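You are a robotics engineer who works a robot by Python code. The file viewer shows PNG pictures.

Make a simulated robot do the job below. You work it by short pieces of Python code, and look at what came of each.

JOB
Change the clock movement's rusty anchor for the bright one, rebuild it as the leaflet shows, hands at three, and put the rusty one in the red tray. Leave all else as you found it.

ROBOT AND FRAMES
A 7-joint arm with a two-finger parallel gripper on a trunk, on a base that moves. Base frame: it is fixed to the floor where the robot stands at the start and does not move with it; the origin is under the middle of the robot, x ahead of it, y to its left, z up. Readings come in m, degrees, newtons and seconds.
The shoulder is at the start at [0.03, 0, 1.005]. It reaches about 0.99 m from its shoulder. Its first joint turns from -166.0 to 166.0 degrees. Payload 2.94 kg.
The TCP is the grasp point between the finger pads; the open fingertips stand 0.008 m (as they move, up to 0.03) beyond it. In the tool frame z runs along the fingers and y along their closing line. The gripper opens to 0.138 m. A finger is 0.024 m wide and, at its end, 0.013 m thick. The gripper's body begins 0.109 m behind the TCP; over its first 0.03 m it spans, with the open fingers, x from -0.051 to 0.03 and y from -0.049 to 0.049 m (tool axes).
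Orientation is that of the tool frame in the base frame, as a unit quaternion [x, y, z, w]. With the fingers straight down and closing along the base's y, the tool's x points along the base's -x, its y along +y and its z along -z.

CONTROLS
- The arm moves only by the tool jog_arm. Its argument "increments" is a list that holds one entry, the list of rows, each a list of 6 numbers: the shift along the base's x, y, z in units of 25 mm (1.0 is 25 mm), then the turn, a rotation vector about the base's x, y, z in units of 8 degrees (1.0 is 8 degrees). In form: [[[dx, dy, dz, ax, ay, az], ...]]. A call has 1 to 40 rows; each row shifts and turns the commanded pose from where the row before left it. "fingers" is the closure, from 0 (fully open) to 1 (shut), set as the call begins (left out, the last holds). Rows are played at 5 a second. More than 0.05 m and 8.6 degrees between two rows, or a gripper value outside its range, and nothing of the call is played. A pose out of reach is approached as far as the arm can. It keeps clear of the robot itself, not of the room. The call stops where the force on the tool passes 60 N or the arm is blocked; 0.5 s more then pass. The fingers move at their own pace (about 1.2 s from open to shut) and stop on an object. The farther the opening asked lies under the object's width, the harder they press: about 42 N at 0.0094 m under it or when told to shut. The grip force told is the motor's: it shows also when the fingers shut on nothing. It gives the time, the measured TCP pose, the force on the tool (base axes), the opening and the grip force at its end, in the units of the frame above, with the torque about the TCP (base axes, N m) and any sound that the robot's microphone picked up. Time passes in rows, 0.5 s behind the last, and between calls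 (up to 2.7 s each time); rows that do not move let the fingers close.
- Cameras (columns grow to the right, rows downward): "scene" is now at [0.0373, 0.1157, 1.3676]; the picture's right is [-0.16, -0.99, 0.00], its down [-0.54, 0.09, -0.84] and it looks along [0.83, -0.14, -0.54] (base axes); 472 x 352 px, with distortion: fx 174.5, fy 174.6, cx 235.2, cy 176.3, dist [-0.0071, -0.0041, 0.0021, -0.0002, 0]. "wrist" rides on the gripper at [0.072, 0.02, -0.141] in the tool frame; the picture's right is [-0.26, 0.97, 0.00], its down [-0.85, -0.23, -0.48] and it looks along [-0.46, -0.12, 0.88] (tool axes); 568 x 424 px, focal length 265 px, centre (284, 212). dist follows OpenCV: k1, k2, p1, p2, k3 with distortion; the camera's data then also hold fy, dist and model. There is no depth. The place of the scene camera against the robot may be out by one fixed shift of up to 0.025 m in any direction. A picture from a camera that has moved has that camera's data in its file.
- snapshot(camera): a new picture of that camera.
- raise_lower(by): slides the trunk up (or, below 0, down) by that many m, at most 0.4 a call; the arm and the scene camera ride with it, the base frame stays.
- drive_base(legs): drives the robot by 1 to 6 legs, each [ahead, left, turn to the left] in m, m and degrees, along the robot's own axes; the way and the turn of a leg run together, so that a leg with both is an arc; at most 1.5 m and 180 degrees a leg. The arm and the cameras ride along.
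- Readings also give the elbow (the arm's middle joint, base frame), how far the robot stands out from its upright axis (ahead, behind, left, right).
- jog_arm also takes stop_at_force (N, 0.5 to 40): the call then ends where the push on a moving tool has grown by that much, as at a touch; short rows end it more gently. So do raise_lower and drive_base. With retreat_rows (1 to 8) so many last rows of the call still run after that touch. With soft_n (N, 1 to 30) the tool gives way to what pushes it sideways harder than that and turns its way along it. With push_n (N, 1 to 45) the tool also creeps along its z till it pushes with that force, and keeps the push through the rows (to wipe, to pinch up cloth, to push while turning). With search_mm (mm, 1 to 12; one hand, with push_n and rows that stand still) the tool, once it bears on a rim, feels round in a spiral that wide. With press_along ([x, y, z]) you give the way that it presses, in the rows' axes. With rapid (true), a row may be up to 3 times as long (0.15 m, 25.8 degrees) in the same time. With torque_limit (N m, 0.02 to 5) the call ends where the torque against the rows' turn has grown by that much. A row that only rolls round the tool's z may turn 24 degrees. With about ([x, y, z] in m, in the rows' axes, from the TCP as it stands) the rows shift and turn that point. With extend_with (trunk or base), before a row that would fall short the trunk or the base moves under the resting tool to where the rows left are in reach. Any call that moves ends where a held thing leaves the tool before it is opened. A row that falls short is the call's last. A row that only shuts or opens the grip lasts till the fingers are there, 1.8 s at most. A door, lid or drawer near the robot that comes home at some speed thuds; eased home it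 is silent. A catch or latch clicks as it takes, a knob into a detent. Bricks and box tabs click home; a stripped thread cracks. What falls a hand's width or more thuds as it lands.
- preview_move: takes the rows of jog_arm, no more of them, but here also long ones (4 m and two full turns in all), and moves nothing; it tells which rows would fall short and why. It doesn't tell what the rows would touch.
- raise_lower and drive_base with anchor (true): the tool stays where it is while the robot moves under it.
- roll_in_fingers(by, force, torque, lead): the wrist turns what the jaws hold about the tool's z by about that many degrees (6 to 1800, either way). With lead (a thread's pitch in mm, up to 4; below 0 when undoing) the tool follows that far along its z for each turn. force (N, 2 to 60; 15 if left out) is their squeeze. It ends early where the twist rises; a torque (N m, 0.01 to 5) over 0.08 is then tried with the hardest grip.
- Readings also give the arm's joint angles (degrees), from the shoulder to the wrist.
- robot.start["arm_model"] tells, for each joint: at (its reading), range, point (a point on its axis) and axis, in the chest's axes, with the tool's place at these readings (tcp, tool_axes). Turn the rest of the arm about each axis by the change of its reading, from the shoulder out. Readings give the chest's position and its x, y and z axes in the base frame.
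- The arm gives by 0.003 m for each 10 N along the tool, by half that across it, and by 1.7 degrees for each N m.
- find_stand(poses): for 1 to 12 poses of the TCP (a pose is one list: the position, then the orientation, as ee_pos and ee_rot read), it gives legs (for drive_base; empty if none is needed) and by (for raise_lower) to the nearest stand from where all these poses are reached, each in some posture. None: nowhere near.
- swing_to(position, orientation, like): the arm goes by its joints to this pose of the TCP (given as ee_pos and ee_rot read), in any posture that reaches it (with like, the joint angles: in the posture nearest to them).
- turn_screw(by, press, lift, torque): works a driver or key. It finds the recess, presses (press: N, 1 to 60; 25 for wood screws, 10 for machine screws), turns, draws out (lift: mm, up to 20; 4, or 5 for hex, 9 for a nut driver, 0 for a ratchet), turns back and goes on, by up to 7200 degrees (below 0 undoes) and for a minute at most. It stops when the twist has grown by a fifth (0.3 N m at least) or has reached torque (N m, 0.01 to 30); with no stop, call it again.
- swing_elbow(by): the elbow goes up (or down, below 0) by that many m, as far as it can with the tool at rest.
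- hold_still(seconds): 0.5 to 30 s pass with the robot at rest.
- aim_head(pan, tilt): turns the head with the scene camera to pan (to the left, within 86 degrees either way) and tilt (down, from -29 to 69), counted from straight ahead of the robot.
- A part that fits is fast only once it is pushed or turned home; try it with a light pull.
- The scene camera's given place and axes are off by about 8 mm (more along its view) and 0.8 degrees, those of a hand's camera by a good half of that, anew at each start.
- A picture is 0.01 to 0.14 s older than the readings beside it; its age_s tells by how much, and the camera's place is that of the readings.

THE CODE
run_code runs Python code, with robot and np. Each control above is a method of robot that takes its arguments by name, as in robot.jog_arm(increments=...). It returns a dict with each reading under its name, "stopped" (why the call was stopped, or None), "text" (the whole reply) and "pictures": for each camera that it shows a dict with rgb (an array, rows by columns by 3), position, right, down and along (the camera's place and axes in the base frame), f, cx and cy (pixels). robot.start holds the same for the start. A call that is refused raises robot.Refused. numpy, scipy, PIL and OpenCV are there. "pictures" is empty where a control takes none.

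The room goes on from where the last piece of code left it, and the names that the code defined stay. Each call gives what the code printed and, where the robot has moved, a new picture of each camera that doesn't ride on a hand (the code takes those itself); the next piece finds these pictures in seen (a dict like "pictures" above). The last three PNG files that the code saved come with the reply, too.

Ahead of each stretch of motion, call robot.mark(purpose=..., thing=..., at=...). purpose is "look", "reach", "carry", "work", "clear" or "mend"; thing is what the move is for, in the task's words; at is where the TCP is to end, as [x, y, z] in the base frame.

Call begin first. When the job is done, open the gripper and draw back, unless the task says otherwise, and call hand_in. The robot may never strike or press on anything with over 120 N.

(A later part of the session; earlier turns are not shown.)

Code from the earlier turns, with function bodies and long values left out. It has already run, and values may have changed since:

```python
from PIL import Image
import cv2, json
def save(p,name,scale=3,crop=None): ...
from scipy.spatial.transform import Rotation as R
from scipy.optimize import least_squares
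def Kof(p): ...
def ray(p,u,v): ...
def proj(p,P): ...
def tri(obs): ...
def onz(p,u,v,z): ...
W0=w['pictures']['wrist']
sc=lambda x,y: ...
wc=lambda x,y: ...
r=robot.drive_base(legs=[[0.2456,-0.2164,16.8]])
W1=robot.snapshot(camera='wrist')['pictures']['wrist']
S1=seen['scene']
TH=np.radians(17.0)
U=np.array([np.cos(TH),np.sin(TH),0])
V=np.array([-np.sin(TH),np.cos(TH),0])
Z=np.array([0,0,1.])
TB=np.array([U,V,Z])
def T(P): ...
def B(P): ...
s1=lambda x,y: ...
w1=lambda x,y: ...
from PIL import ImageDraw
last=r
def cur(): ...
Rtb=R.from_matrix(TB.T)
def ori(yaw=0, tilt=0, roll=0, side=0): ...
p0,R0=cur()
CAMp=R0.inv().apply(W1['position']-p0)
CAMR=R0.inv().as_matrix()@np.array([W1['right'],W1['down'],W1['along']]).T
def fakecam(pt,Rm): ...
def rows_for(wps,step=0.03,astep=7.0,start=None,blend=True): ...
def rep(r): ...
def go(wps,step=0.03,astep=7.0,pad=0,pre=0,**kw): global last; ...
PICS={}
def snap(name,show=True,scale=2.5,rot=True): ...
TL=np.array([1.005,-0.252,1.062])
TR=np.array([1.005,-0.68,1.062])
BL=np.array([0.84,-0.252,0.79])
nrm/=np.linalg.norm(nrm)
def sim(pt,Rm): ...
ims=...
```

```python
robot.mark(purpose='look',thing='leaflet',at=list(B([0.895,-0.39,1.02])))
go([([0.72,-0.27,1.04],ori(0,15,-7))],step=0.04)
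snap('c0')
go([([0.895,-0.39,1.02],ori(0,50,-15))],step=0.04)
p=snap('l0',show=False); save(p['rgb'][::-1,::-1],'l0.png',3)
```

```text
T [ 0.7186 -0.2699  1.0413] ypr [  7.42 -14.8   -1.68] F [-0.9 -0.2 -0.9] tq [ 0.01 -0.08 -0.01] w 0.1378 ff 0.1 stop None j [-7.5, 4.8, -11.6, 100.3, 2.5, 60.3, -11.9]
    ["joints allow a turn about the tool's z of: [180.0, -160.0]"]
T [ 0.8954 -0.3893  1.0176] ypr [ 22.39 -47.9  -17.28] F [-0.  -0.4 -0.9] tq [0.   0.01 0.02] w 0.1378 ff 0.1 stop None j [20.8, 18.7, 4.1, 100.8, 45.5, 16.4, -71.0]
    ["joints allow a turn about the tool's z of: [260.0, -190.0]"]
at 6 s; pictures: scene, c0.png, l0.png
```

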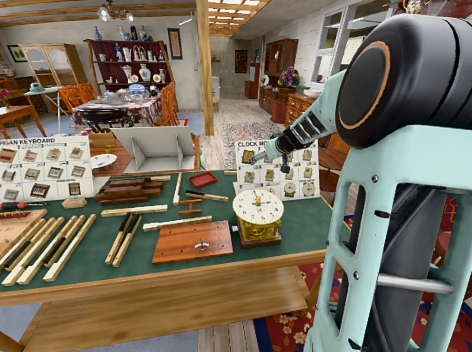

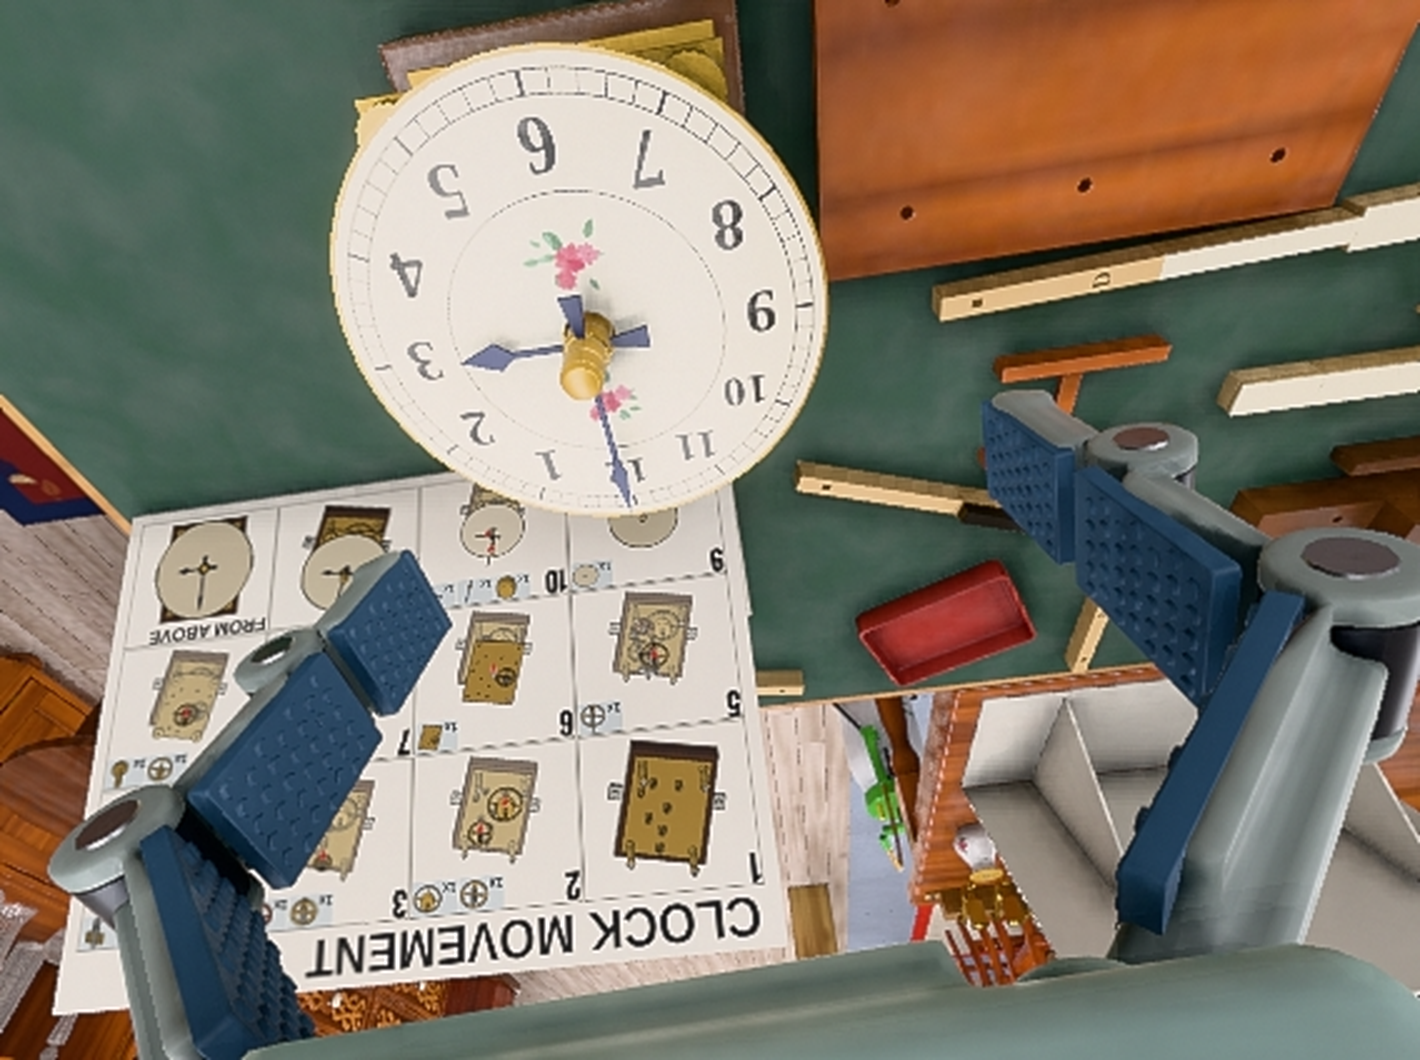

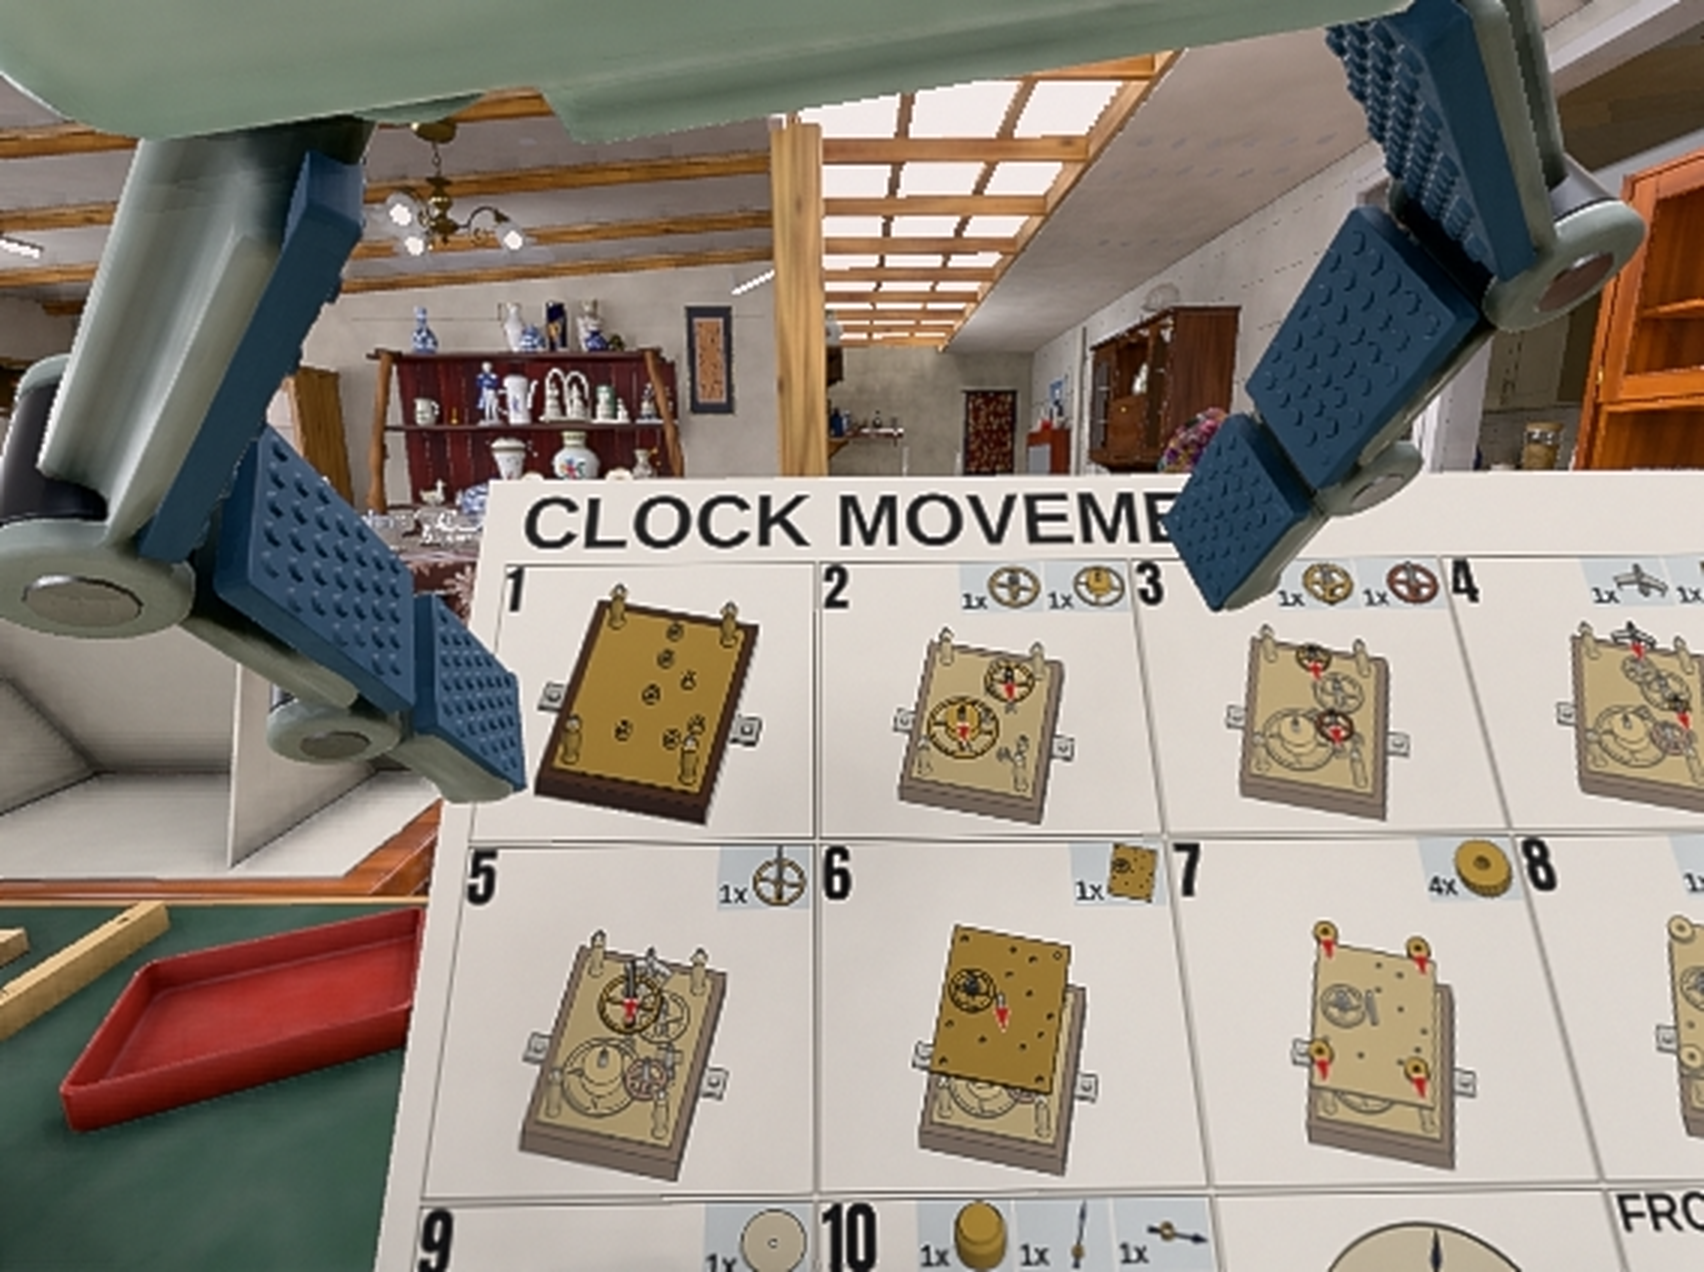

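```python
go([([0.868,-0.535,0.965],ori(0,45,-15))],step=0.04)
p=snap('l1',show=False); save(p['rgb'][::-1,::-1],'l1.png',3)
save(PICS['l0']['rgb'][::-1,::-1],'l0.png',5,(150,180,568,424))
```

```text
T [ 0.8681 -0.5327  0.9652] ypr [ 20.8  -43.34 -14.33] F [0.  0.  0.5] tq [ 0.05 -0.06 -0.01] w 0.1378 ff 0.1 stop None j [35.7, 28.6, 3.2, 91.7, 49.1, 29.2, -85.7]
    ["joints allow a turn about the tool's z of: [270.0, -170.0]"]
at 8 s; pictures: scene, l1.png
```

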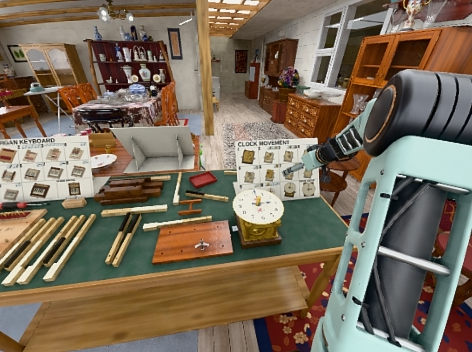

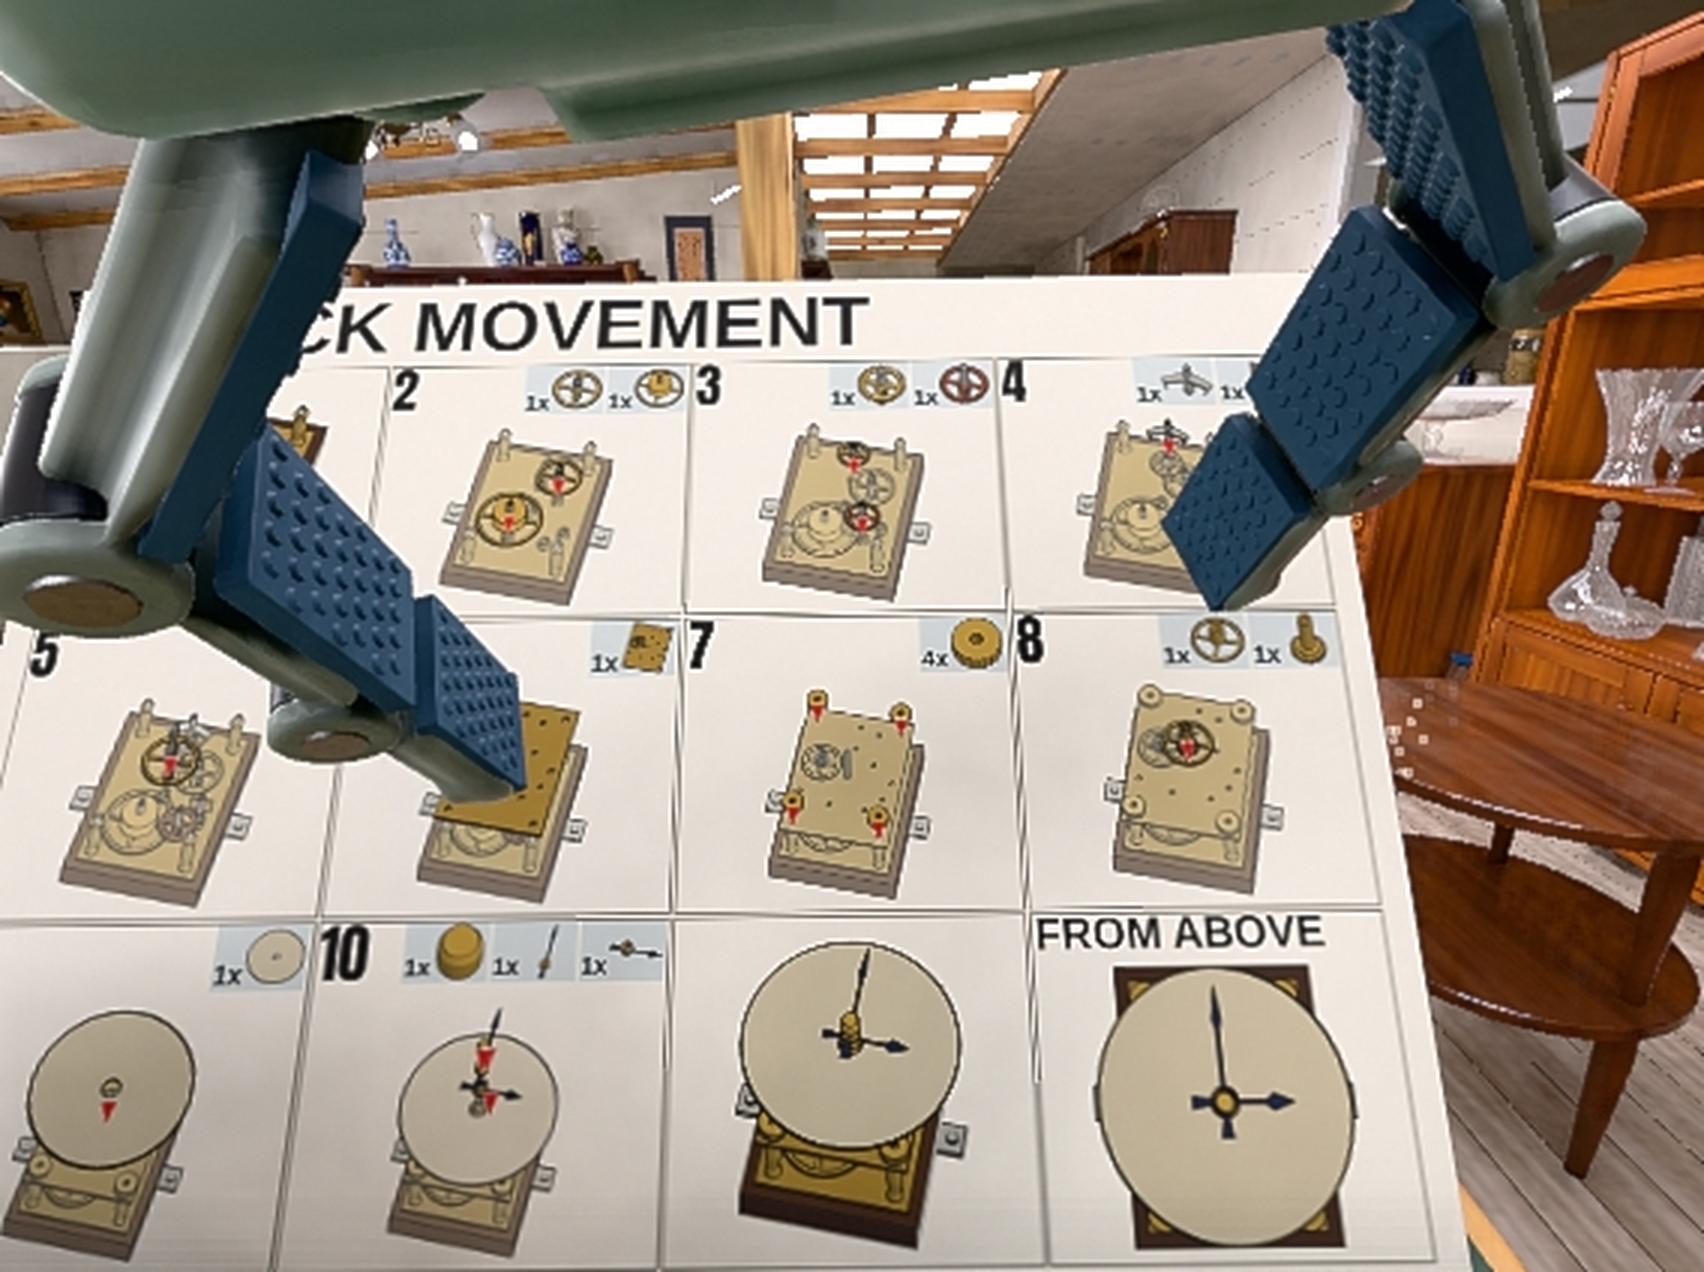

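```python
a=PICS['l0']['rgb'][::-1,::-1];b=PICS['l1']['rgb'][::-1,::-1]
def crop(im,box,sc): 
    i=Image.fromarray(np.ascontiguousarray(im)).crop(box);return i.resize((int(i.width*sc),int(i.height*sc)),Image.LANCZOS)
def sheet(ims,name,cols=3):
    w=max(i.width for i in ims);h=max(i.height for i in ims);n=(len(ims)+cols-1)//cols
    S=Image.new('RGB',(w*cols,h*n),'white')
    for k,i in enumerate(ims):S.paste(i,((k%cols)*w,(k//cols)*h))
    S.save(name)
sheet([crop(a,(170,185,270,285),6),crop(a,(285,185,385,285),6),crop(a,(395,185,495,285),6),crop(a,(468,185,568,285),6),crop(a,(160,298,260,398),6),crop(a,(285,298,385,398),6)],'p1.png')
sheet([crop(a,(410,298,510,398),6),crop(b,(350,200,450,300),6),crop(b,(0,315,105,420),5.7),crop(b,(120,305,225,410),5.7),crop(b,(230,310,335,415),5.7),crop(b,(355,315,460,420),5.7)],'p2.png')
save(PICS['c0'],'c0.png',14,(175,100,275,210))
```

```text
at 8 s; pictures: p1.png, p2.png, c0.png
```

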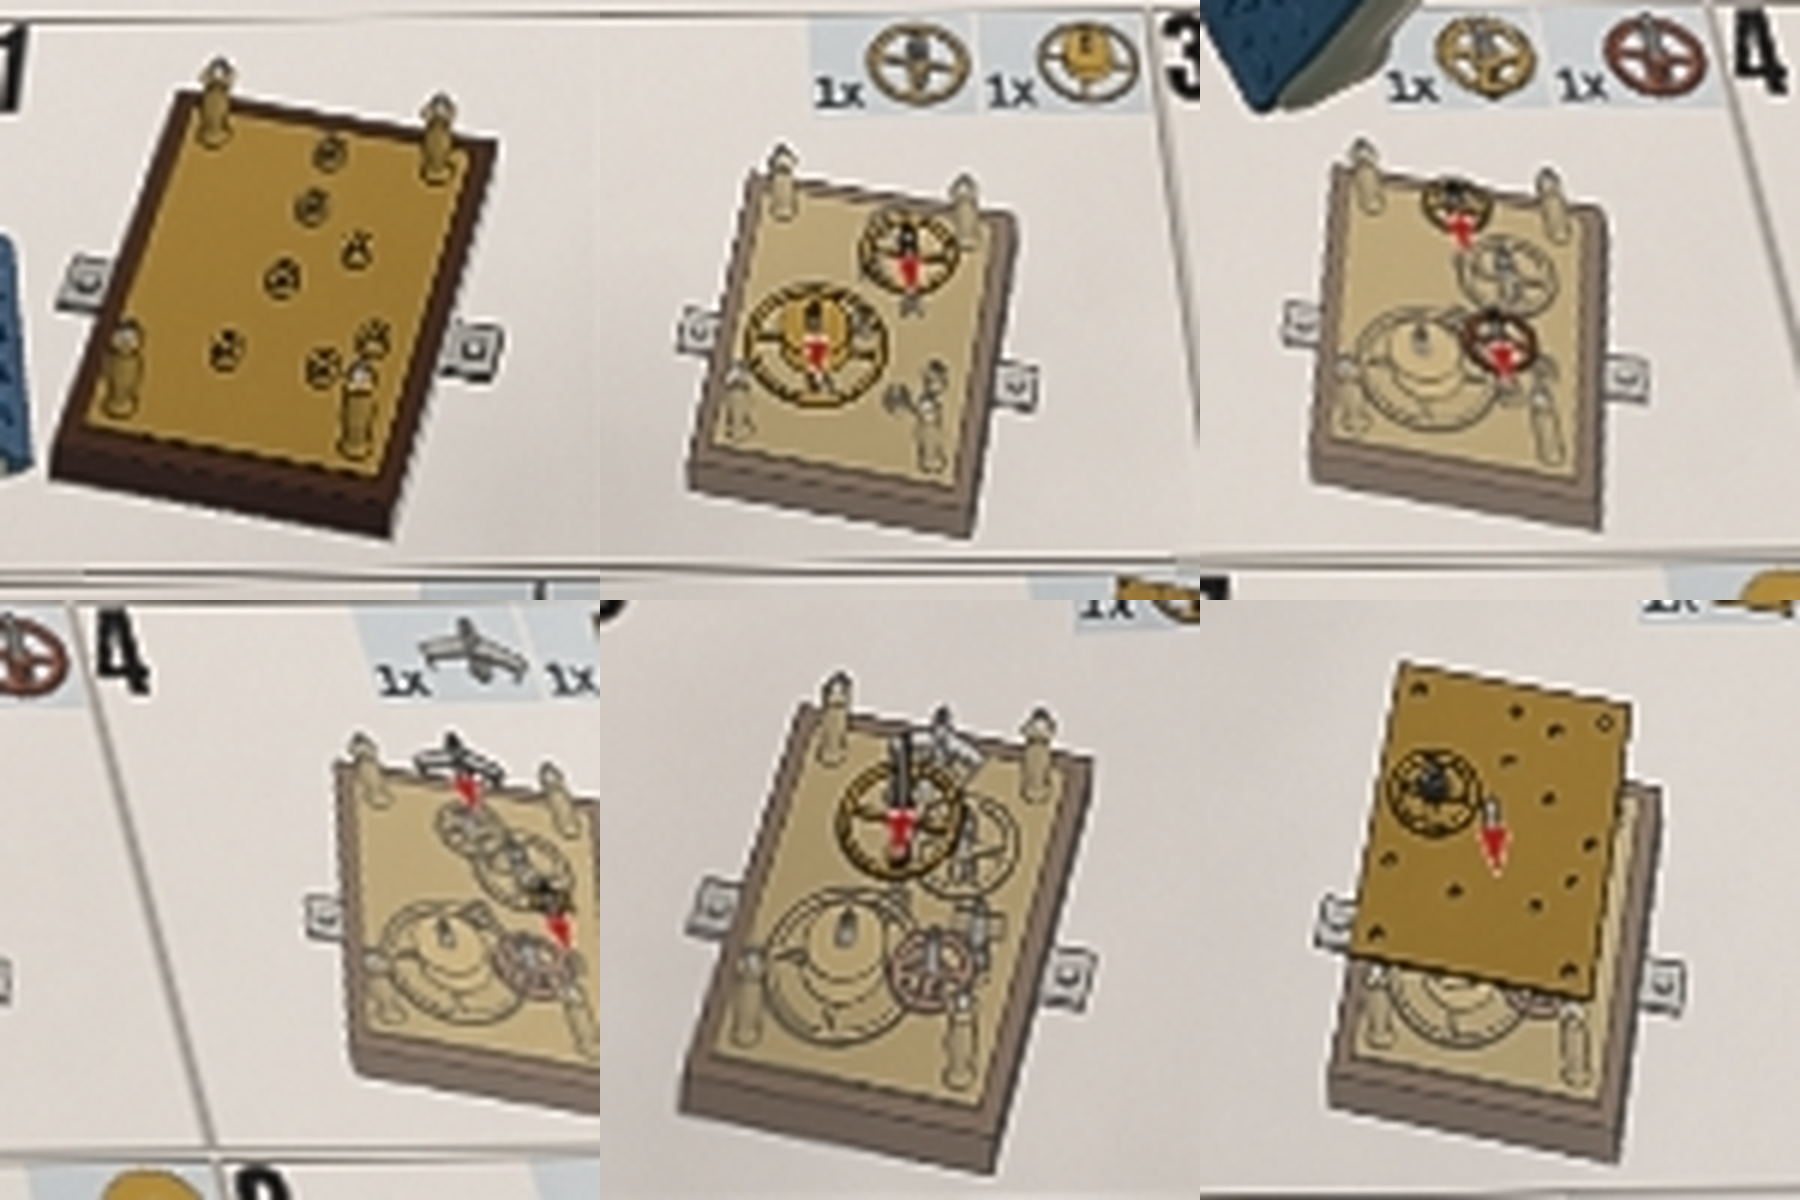

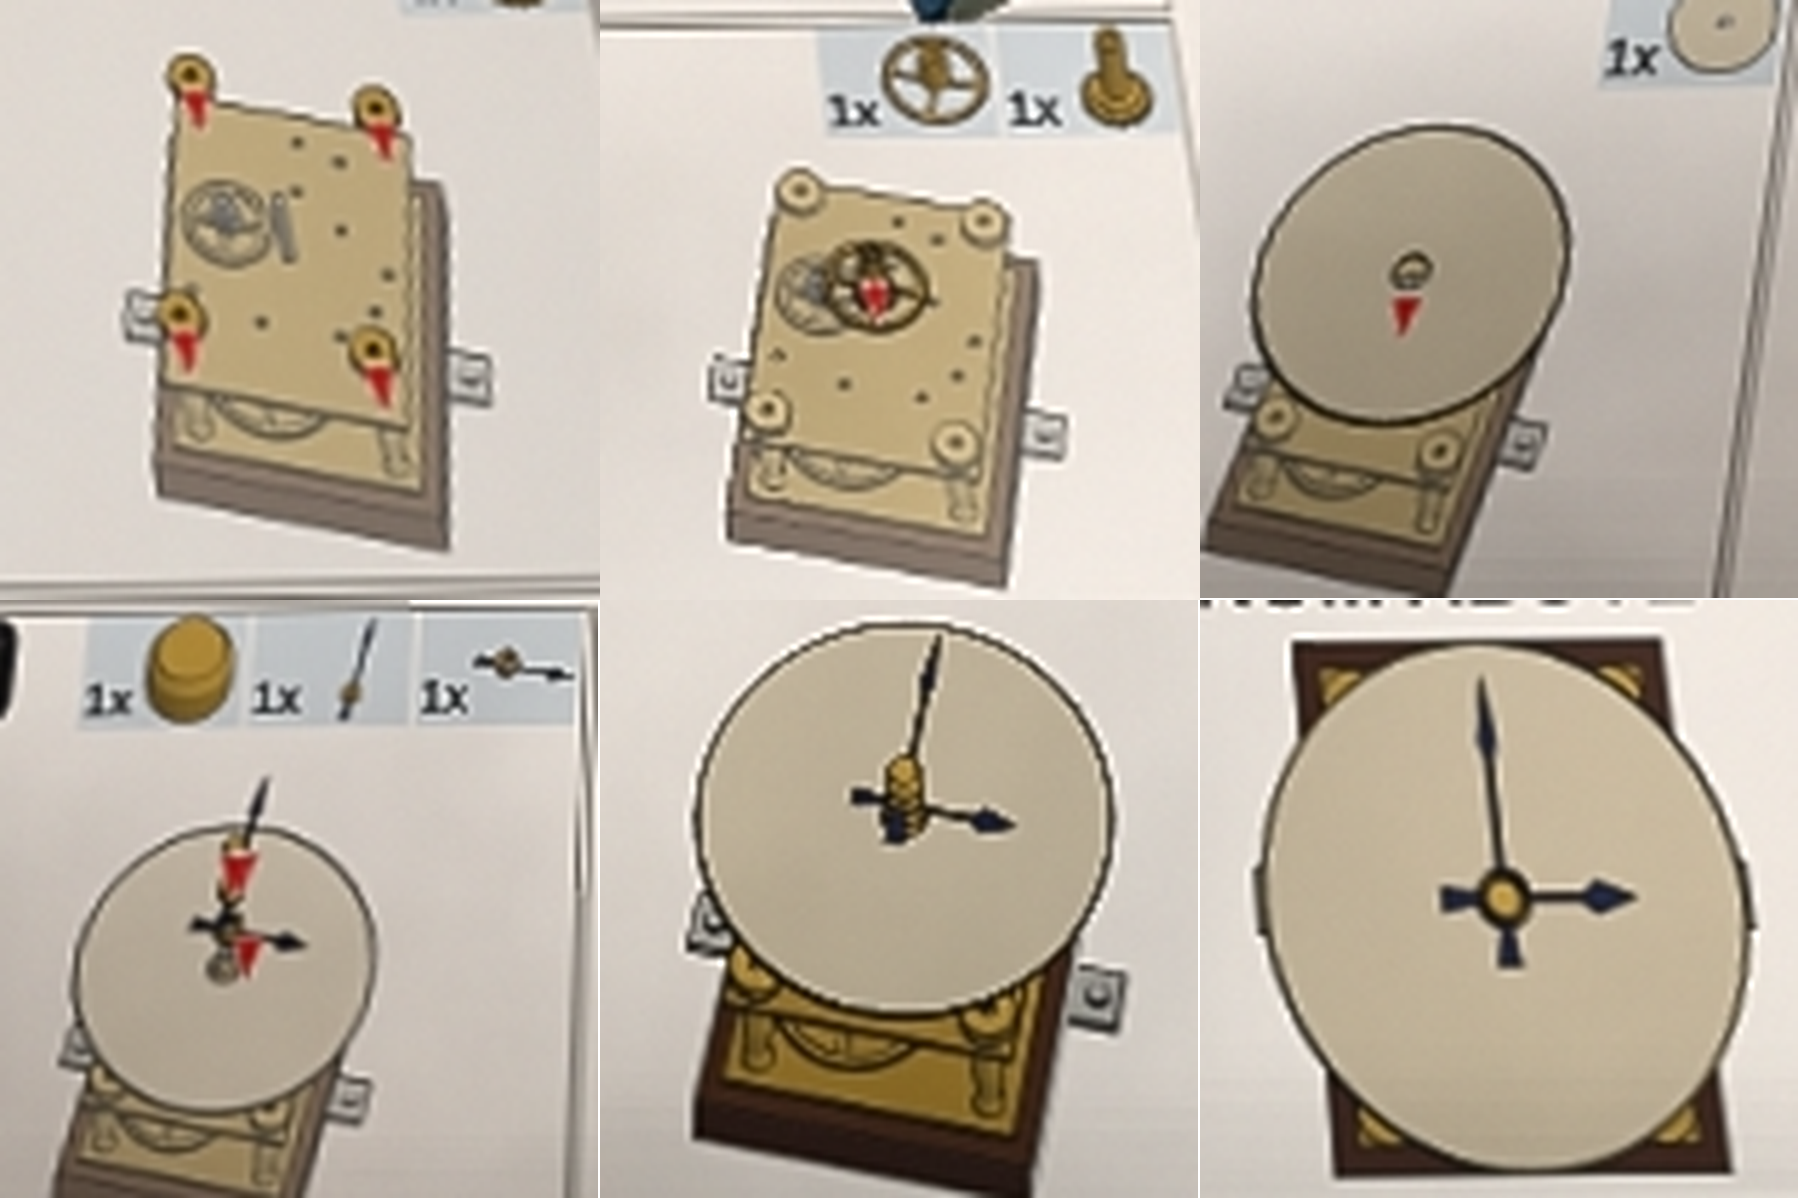

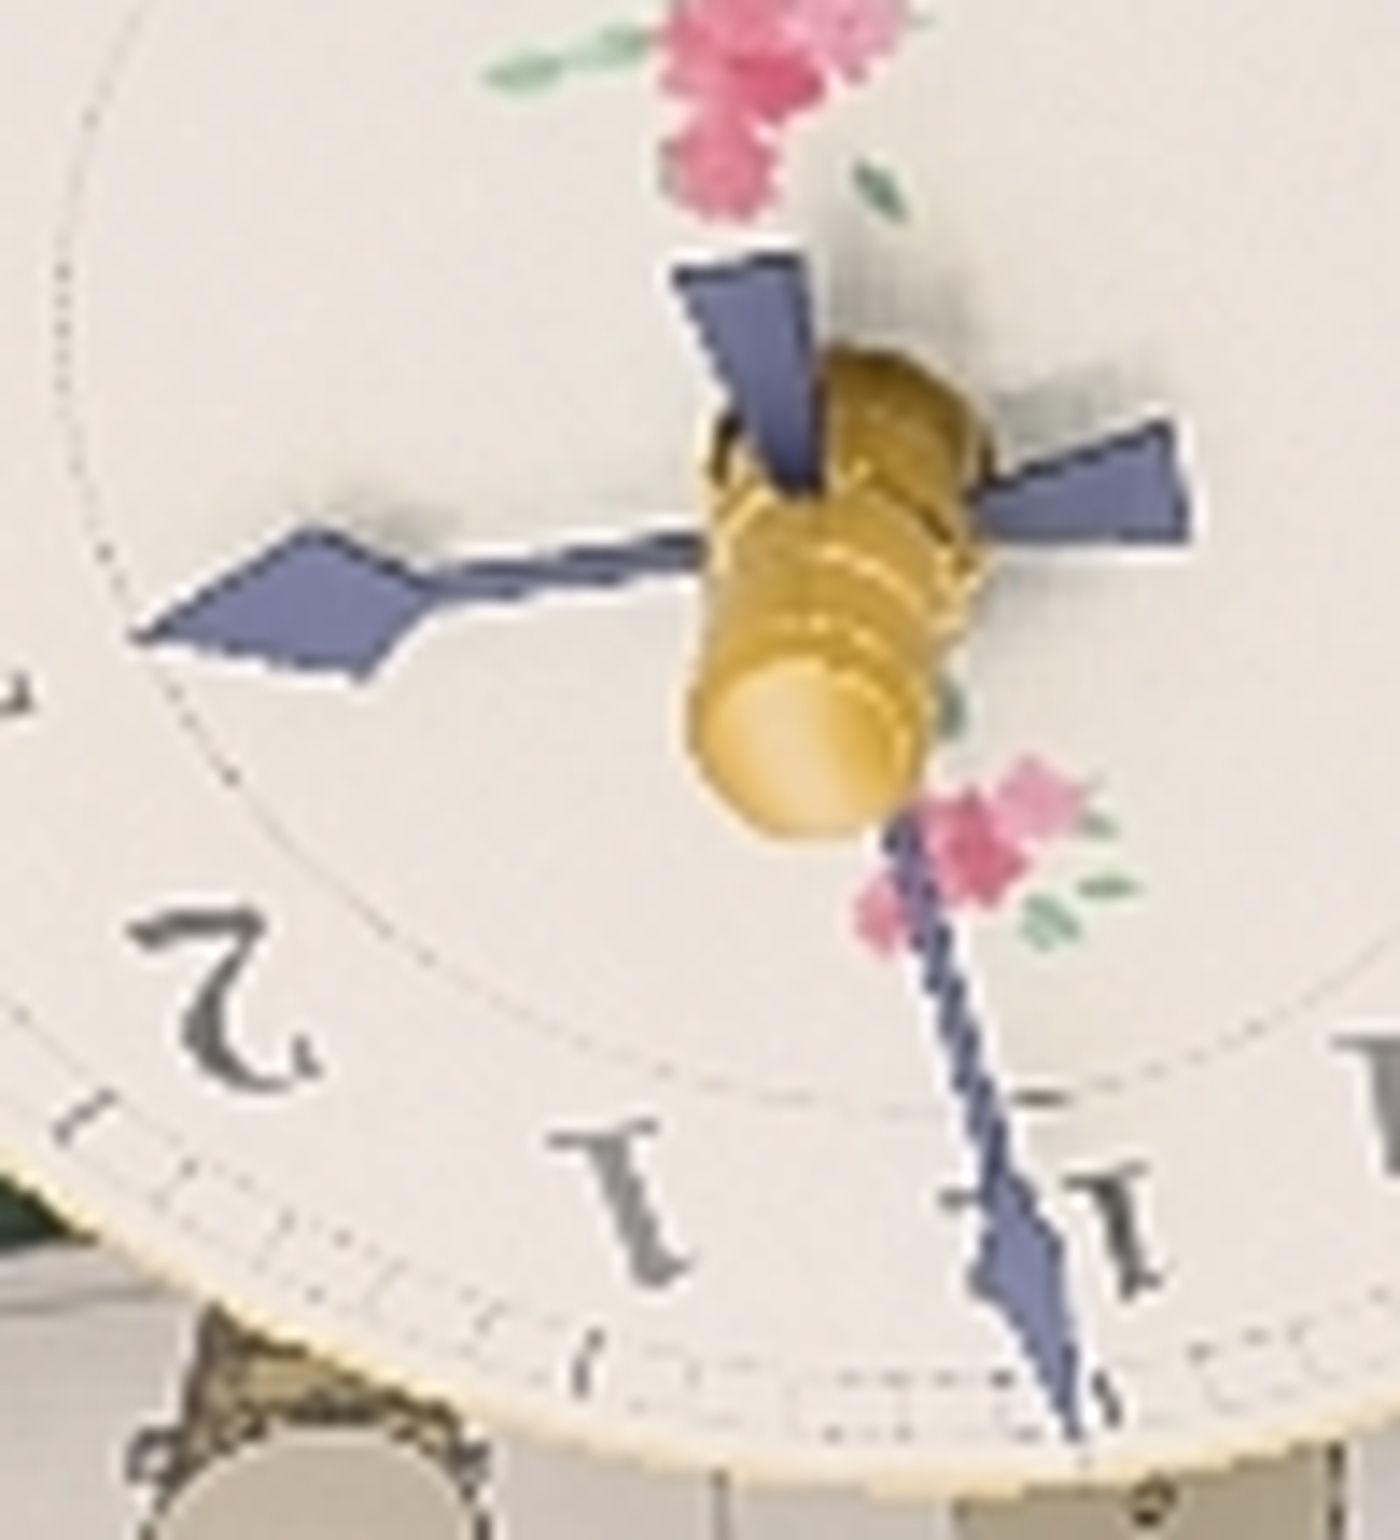

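```python
W0=dict(W0);W1=dict(W1)
W0['tcp']=np.array(robot.start['ee_pos']);W0['R']=R.from_quat(robot.start['ee_rot'])
W1['tcp']=np.array(r['ee_pos']);W1['R']=R.from_quat(r['ee_rot'])
PICS['w0']=W0;PICS['w1']=W1
for k,p in PICS.items():
    M=np.array([p['right'],p['down'],p['along']]).T
    print(k,p['R'].inv().apply(p['position']-p['tcp'])*1000,(p['R'].inv()*R.from_matrix(M)*R.from_matrix(CAMR).inv()).as_rotvec(degrees=True))
print(last['ee_pos'],last['ee_rot'],last['joint angles'],p['position'].dtype)
print(repr(last))
q=robot.snapshot(camera='wrist');print(q.keys());print(q['pictures']['wrist']['position'],PICS['l1']['position'], np.abs(q['pictures']['wrist']['rgb'].astype(int)-PICS['l1']['rgb']).mean())
```

```text
c0 [  72.0115   18.9527 -139.8281] [ 0.0061  0.1608 -0.0408]
l0 [  70.9041   18.5812 -142.4727] [ 0.019   0.1105 -0.029 ]
l1 [  71.3826   19.9579 -140.3089] [-0.0971  0.2126  0.0683]
w0 [  74.283    18.583  -141.4148] [ 0.1508 -0.0332 -0.0344]
w1 [  73.9686   18.     -141.2487] [ 0. -0.  0.]
[0.9859, -0.2556, 0.9652] [-0.255, 0.887, 0.009, 0.384] [35.7, 28.6, 3.2, 91.7, 49.1, 29.2, -85.7] float64
{'stopped': None, 'text': "time: 7.6\nee_pos: [0.9859, -0.2556, 0.9652]\nee_rot: [-0.255, 0.887, 0.009, 0.384]\ncontact_force: [0.0, 0.0, 0.5]\ntorque: [0.06, -0.04, -0.01]\ngrip_width: 0.1378\nfinger_force: 0.1\njoint angles: [35.7, 28.6, 3.2, 91.7, 49.1, 29.2, -85.7]\nelbow: [0.4921, -0.2327, 1.3039]\njoints allow a turn about the tool's z of: [270.0, -170.0]\ntrunk travel left (down, up): [-0.225, 0.229]\nrobot x, y, heading: [0.2719, -0.1787, 17.2]\nstands out: [0.687, 0.283, 0.283, 0.378]\nchest position: [0.2719, -0.1773, 1.0045]\nchest axes: [[0.9552, 0.2961, 0.0], [-0.2961, 0.9552, 0.0], [0.0, 0.0, 1.0]]\nhead pan, tilt: [-9.4, 32.9]", 'time': 7.6, 'ee_pos':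 [0.9859, -0.2556, 0.9652], 'ee_rot': [-0.255, 0.887, 0.009, 0.384], 'contact_force': [0.0, 0.0, 0.5], 'torque': [0.06, -0.04, -0.01], 'grip_width': 0.1378, 'finger_force': 0.1, 'joint angles': [35.7, 28.6, 3.2, 91.7, 49.1, 29.2, -85.7], 'elbow': [0.4921, -0.2327, 1.3039], "joints allow a turn about the tool's z of": [270.0, -170.0], 'trunk travel left (down, up)': [-0.225, 0.229], 'robot x, y, heading': [0.2719, -0.1787, 17.2], 'stands out': [0.687, 0.283, 0.283, 0.378], 'chest position': [0.2719, -0.1773, 1.0045], 'chest axes': [[0.9552, 0.2961, 0.0], [-0.2961, 0.9552, 0.0], [0.0, 0.0, 1.0]], 'head pan, tilt': [-9.4, 32.9], 'pictures': {}}
dict_keys(['stopped', 'text', 'taken', 'pictures'])
[ 0.8407 -0.2998  1.0115] [ 0.8407 -0.2998  1.0115] 3.00068235671893
at 8 s; pictures: none, as the robot has not moved
```

```python
def Mof(p): 
    M=np.array([p['right'],p['down'],p['along']]).T; return R.from_matrix(M)
CR=R.concatenate([p['R'].inv()*Mof(p) for p in PICS.values()]).mean(); print(CR.as_matrix().T)
CP=np.array([0.072,0.0195,-0.141])
def camtcp(p):
    Rm=Mof(p)*CR.inv(); return p['position']-Rm.apply(CP),Rm
seq=['w1','c0','l0','l1'];tg=[[0.72,-0.27,1.04],[0.895,-0.39,1.02],[0.868,-0.535,0.965]]
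for a_,b_,t in zip(seq[:-1],seq[1:],tg):
    inc=np.array(t)-T(PICS[a_]['tcp'])
    print('cam',(T(camtcp(PICS[b_])[0]-camtcp(PICS[a_])[0])-inc)*1000,'read',(T(PICS[b_]['tcp']-PICS[a_]['tcp'])-inc)*1000)
for k,p in PICS.items(): print(k,T(camtcp(p)[0]),T(p['tcp']))
```

```text
[[-0.262   0.9651 -0.0002]
 [-0.8487 -0.2305 -0.4761]
 [-0.4595 -0.1245  0.8794]]
cam [ 0.5499  1.0951 -0.3119] read [-1.4088  0.1114  1.3   ]
cam [-0.1283  0.599   0.7397] read [ 0.4042  0.6985 -2.4   ]
cam [ 1.1115  3.6114 -2.226 ] read [0.0907 2.3192 0.2   ]
c0 [ 0.7188 -0.2704  1.04  ] [ 0.7186 -0.2699  1.0413]
l0 [ 0.8951 -0.3899  1.0195] [ 0.8954 -0.3893  1.0176]
l1 [ 0.8688 -0.532   0.9647] [ 0.8681 -0.5327  0.9652]
w0 [0.4209 0.0947 1.0321] [0.4231 0.0952 1.0315]
w1 [ 0.5842 -0.0355  1.0321] [ 0.586  -0.034   1.0317]
at 8 s; pictures: none, as the robot has not moved
```

```python
c0=PICS['c0']
print(T(tri([(c0,175+805/14,100+745/14),s1(1022,600),sc(790,512)])[0]))
robot.mark(purpose='reach',thing='hand cap',at=list(B([0.727,-0.311,1.02])))
go([([0.76,-0.42,1.02],ori(0,12,-4))],step=0.04,fingers=0.72)
snap('c1')
go([([0.727,-0.311,1.02],ori(0,0,0))],step=0.03)
snap('c2')
for k in ('c1','c2'): print(k,T(camtcp(PICS[k])[0]),T(PICS[k]['tcp']))
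```

```text
[ 0.7288 -0.3035  0.9536]
T [ 0.7602 -0.4213  1.0209] ypr [  3.95 -11.86  -0.91] F [0.6 0.2 0.6] tq [0.   0.   0.02] w 0.0394 ff 0.3 stop None j [7.7, 19.2, -16.6, 84.7, 10.8, 66.2, -30.0]
    ["joints allow a turn about the tool's z of: [230.0, -150.0]"]
T [ 0.7272 -0.3107  1.0226] ypr [ 0.14 -0.02  0.11] F [ 0.2 -0.4  0.2] tq [-0.02  0.01  0.  ] w 0.0394 ff 0.2 stop None j [-3.5, 18.3, -14.4, 84.7, 4.6, 77.5, -11.1]
    ["joints allow a turn about the tool's z of: [220.0, -170.0]"]
c1 [ 0.7599 -0.4202  1.0218] [ 0.7602 -0.4213  1.0209]
c2 [ 0.7259 -0.3113  1.022 ] [ 0.7272 -0.3107  1.0226]
at 11 s; pictures: scene, c1.png, c2.png
```

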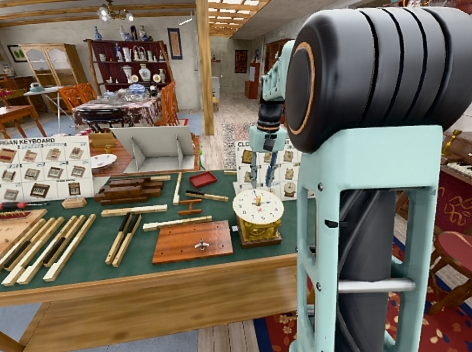

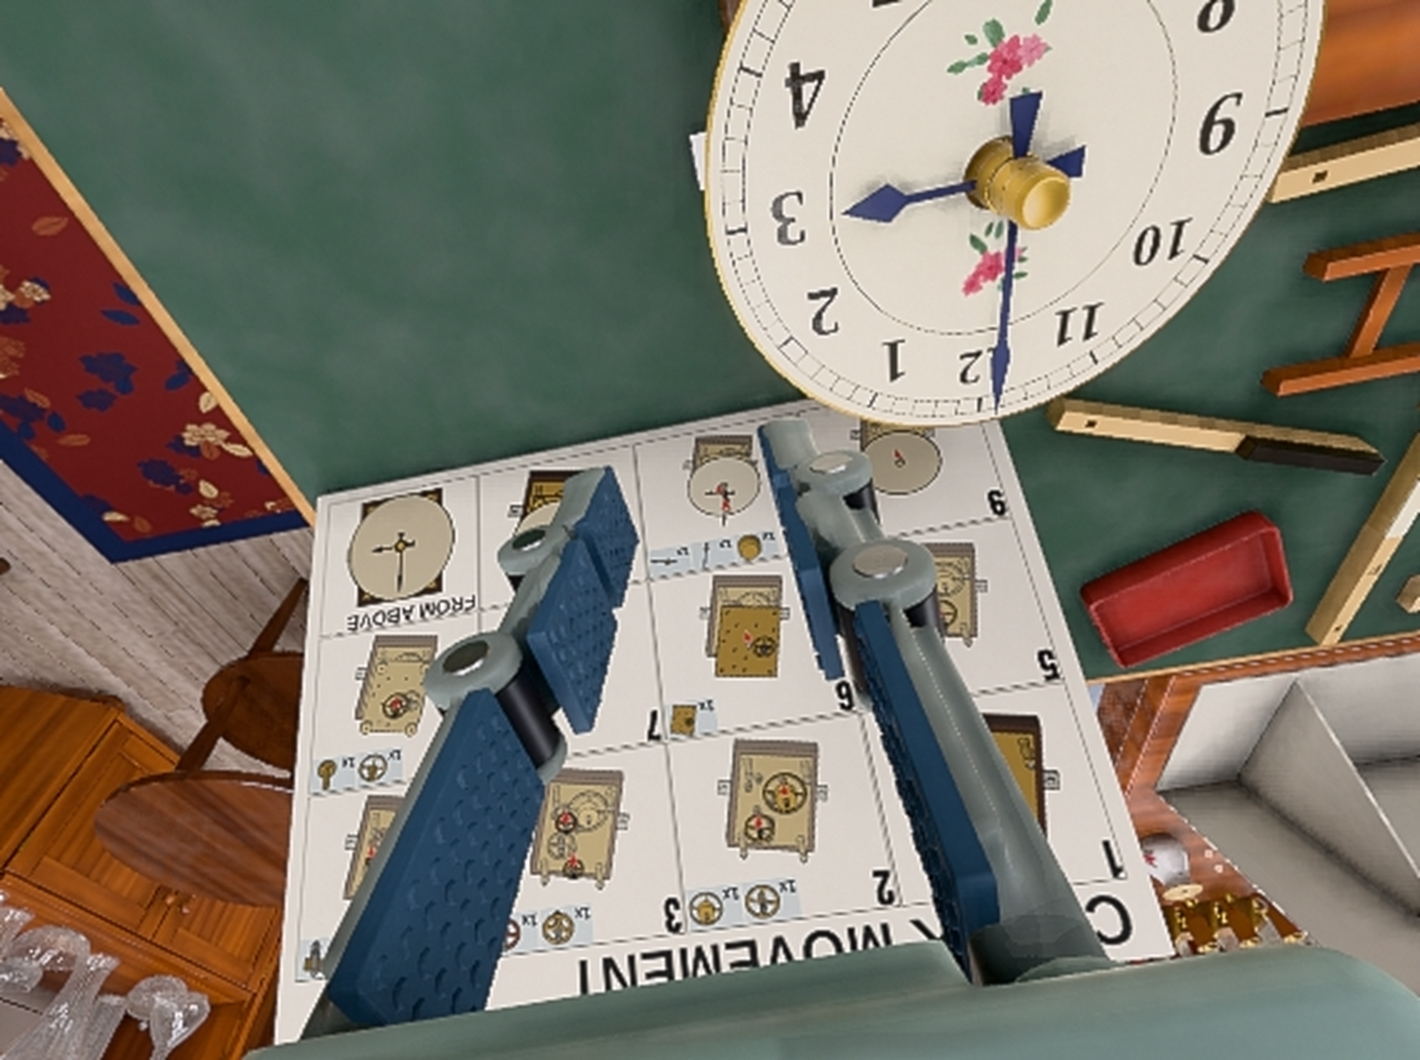

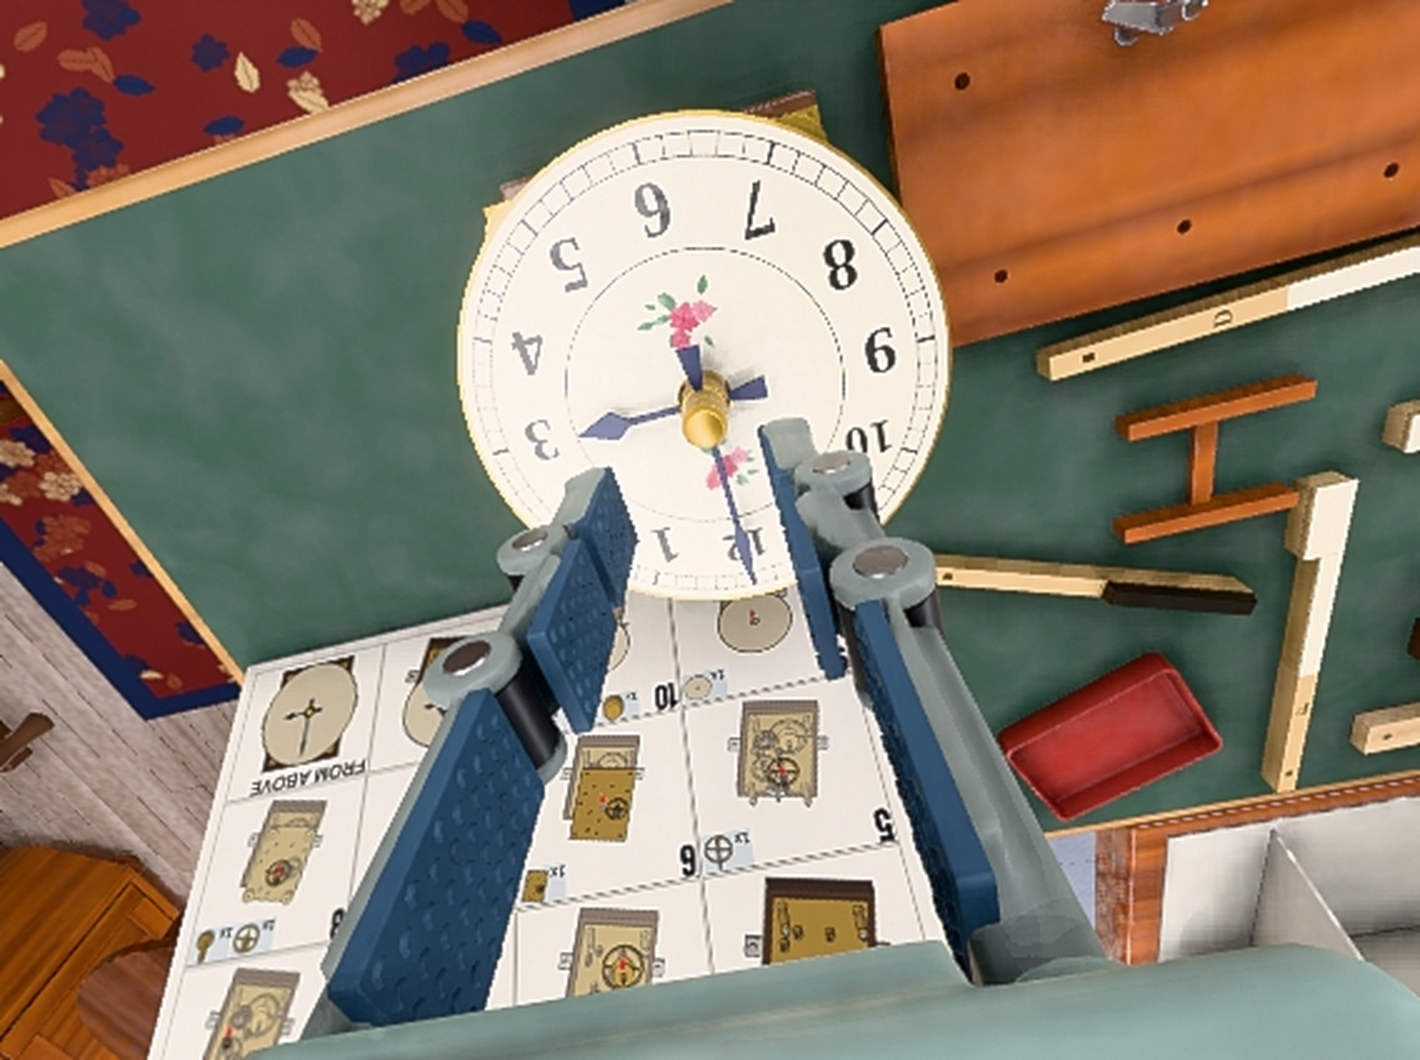

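```python
sift=cv2.SIFT_create(nfeatures=6000,contrastThreshold=0.015)
def feats(p,UP=2):
    if 'kp' in p: return p['kp'],p['des']
    g=cv2.cvtColor(np.asarray(p['rgb']).astype(np.uint8),cv2.COLOR_RGB2GRAY)
    g=cv2.resize(g,None,fx=UP,fy=UP,interpolation=cv2.INTER_CUBIC)
    kp,des=sift.detectAndCompute(g,None)
    p['kp']=np.array([(np.array(k.pt)-0.25+0.5)/UP-0.5 for k in kp]);p['des']=des
    return p['kp'],p['des']
def match(a,b,thr=4.0):
    ka,da=feats(a);kb,db=feats(b)
    m=cv2.BFMatcher().knnMatch(da,db,k=2);out=[]
    for x,y in m:
        if x.distance<0.78*y.distance:
            ua,ub=ka[x.queryIdx],kb[x.trainIdx]
            if np.linalg.norm(ua-ub)<3: continue
            X,e=tri([(a,*ua),(b,*ub)])
            if np.dot(X-a['position'],a['along'])<0.08 or np.dot(X-b['position'],b['along'])<0.08: continue
            err=np.linalg.norm(proj(a,X)[0]-ua)+np.linalg.norm(proj(b,X)[0]-ub)
            if err<thr: out.append((ua,ub))
    return out
import itertools
MT={}
for a_,b_ in itertools.combinations(PICS,2):
    MT[a_,b_]=match(PICS[a_],PICS[b_],6); print(a_,b_,len(MT[a_,b_]),end=' | ')
def corrected(p,x,dp=None):
    M=Mof(p); M2=(M*R.from_rotvec(x[3:6])).as_matrix()
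    q=dict(p);q['position']=p['position']+M.apply(x[:3]);q['right'],q['down'],q['along']=M2.T
    if dp is not None: q['position']=q['position']+dp
    if len(x)>6: q['f']=p['f']*(1+x[6])
    return q
def rays(p,uv):
    d=np.c_[(uv[:,0]-p['cx'])/p['f'],(uv[:,1]-p['cy'])/p['f'],np.ones(len(uv))]@np.array([p['right'],p['down'],p['along']])
    return d/np.linalg.norm(d,axis=1)[:,None]
def epi(a,b,ua,ub):
    da,db=rays(a,ua),rays(b,ub);t=b['position']-a['position'];t=t/np.linalg.norm(t)
    na,nb=np.cross(t,da),np.cross(t,db)
    return 265*np.sum(na*db,1)/np.sqrt((na**2).sum(1)+(nb**2).sum(1))
def res(x,keys=None):
    C={k:corrected(p,x) for k,p in PICS.items()};o=[]
    for (a_,b_),m in MT.items():
        if len(m)<12: continue
        m=np.array(m);o.append(epi(C[a_],C[b_],m[:,0],m[:,1]))
    return np.concatenate(o)
for n in (6,7):
    sol=least_squares(res,np.zeros(n),loss='cauchy',f_scale=0.3,x_scale=0.01)
    J=sol.jac;print('\n',sol.x[:3]*1000,np.degrees(sol.x[3:6]),sol.x[6:],'med',np.median(np.abs(res(np.zeros(n)))),np.median(np.abs(sol.fun)),'sd',np.sqrt(np.diag(np.linalg.inv(J.T@J)))*0.25*1000)
C={k:corrected(p,sol.x) for k,p in PICS.items()}
for (a_,b_),m in MT.items():
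    if len(m)>=12:
        m=np.array(m);e=epi(C[a_],C[b_],m[:,0],m[:,1]);print(a_,b_,len(m),np.median(e).round(2),np.median(np.abs(e)).round(2))
```

```text
c0 l0 128 | c0 l1 145 | c0 w0 8 | c0 w1 62 | c0 c1 279 | c0 c2 388 | l0 l1 475 | l0 w0 2 | l0 w1 1 | l0 c1 110 | l0 c2 67 | l1 w0 0 | l1 w1 9 | l1 c1 182 | l1 c2 94 | w0 w1 240 | w0 c1 2 | w0 c2 38 | w1 c1 19 | w1 c2 98 | c1 c2 242 | 
 [-5.7926  3.7758  1.0006] [ 0.7415 -0.1742  0.3587] [] med 0.6868479463612875 0.2916166356170777 sd [1.14   0.3883 0.2663 0.392  0.424  0.2513]

 [-17.1076   8.3016   4.987 ] [0.9281 0.0541 0.4127] [-0.0227] med 0.6868479463612875 0.2658274070162262 sd [1.2801 0.4635 0.3802 0.4283 0.4578 0.2363 1.5354]
c0 l0 128 0.42 0.44
c0 l1 145 -0.1 0.18
c0 w1 62 0.12 0.31
c0 c1 279 0.11 0.19
c0 c2 388 -0.19 0.26
l0 l1 475 -0.63 0.7
l0 c1 110 0.2 0.29
l0 c2 67 0.11 0.16
l1 c1 182 -0.43 0.45
l1 c2 94 0.0 0.15
w0 w1 240 0.0 0.09
w0 c2 38 0.25 0.27
w1 c1 19 0.17 1.29
w1 c2 98 0.08 0.15
c1 c2 242 0.32 0.35
at 11 s; pictures: none, as the robot has not moved
```

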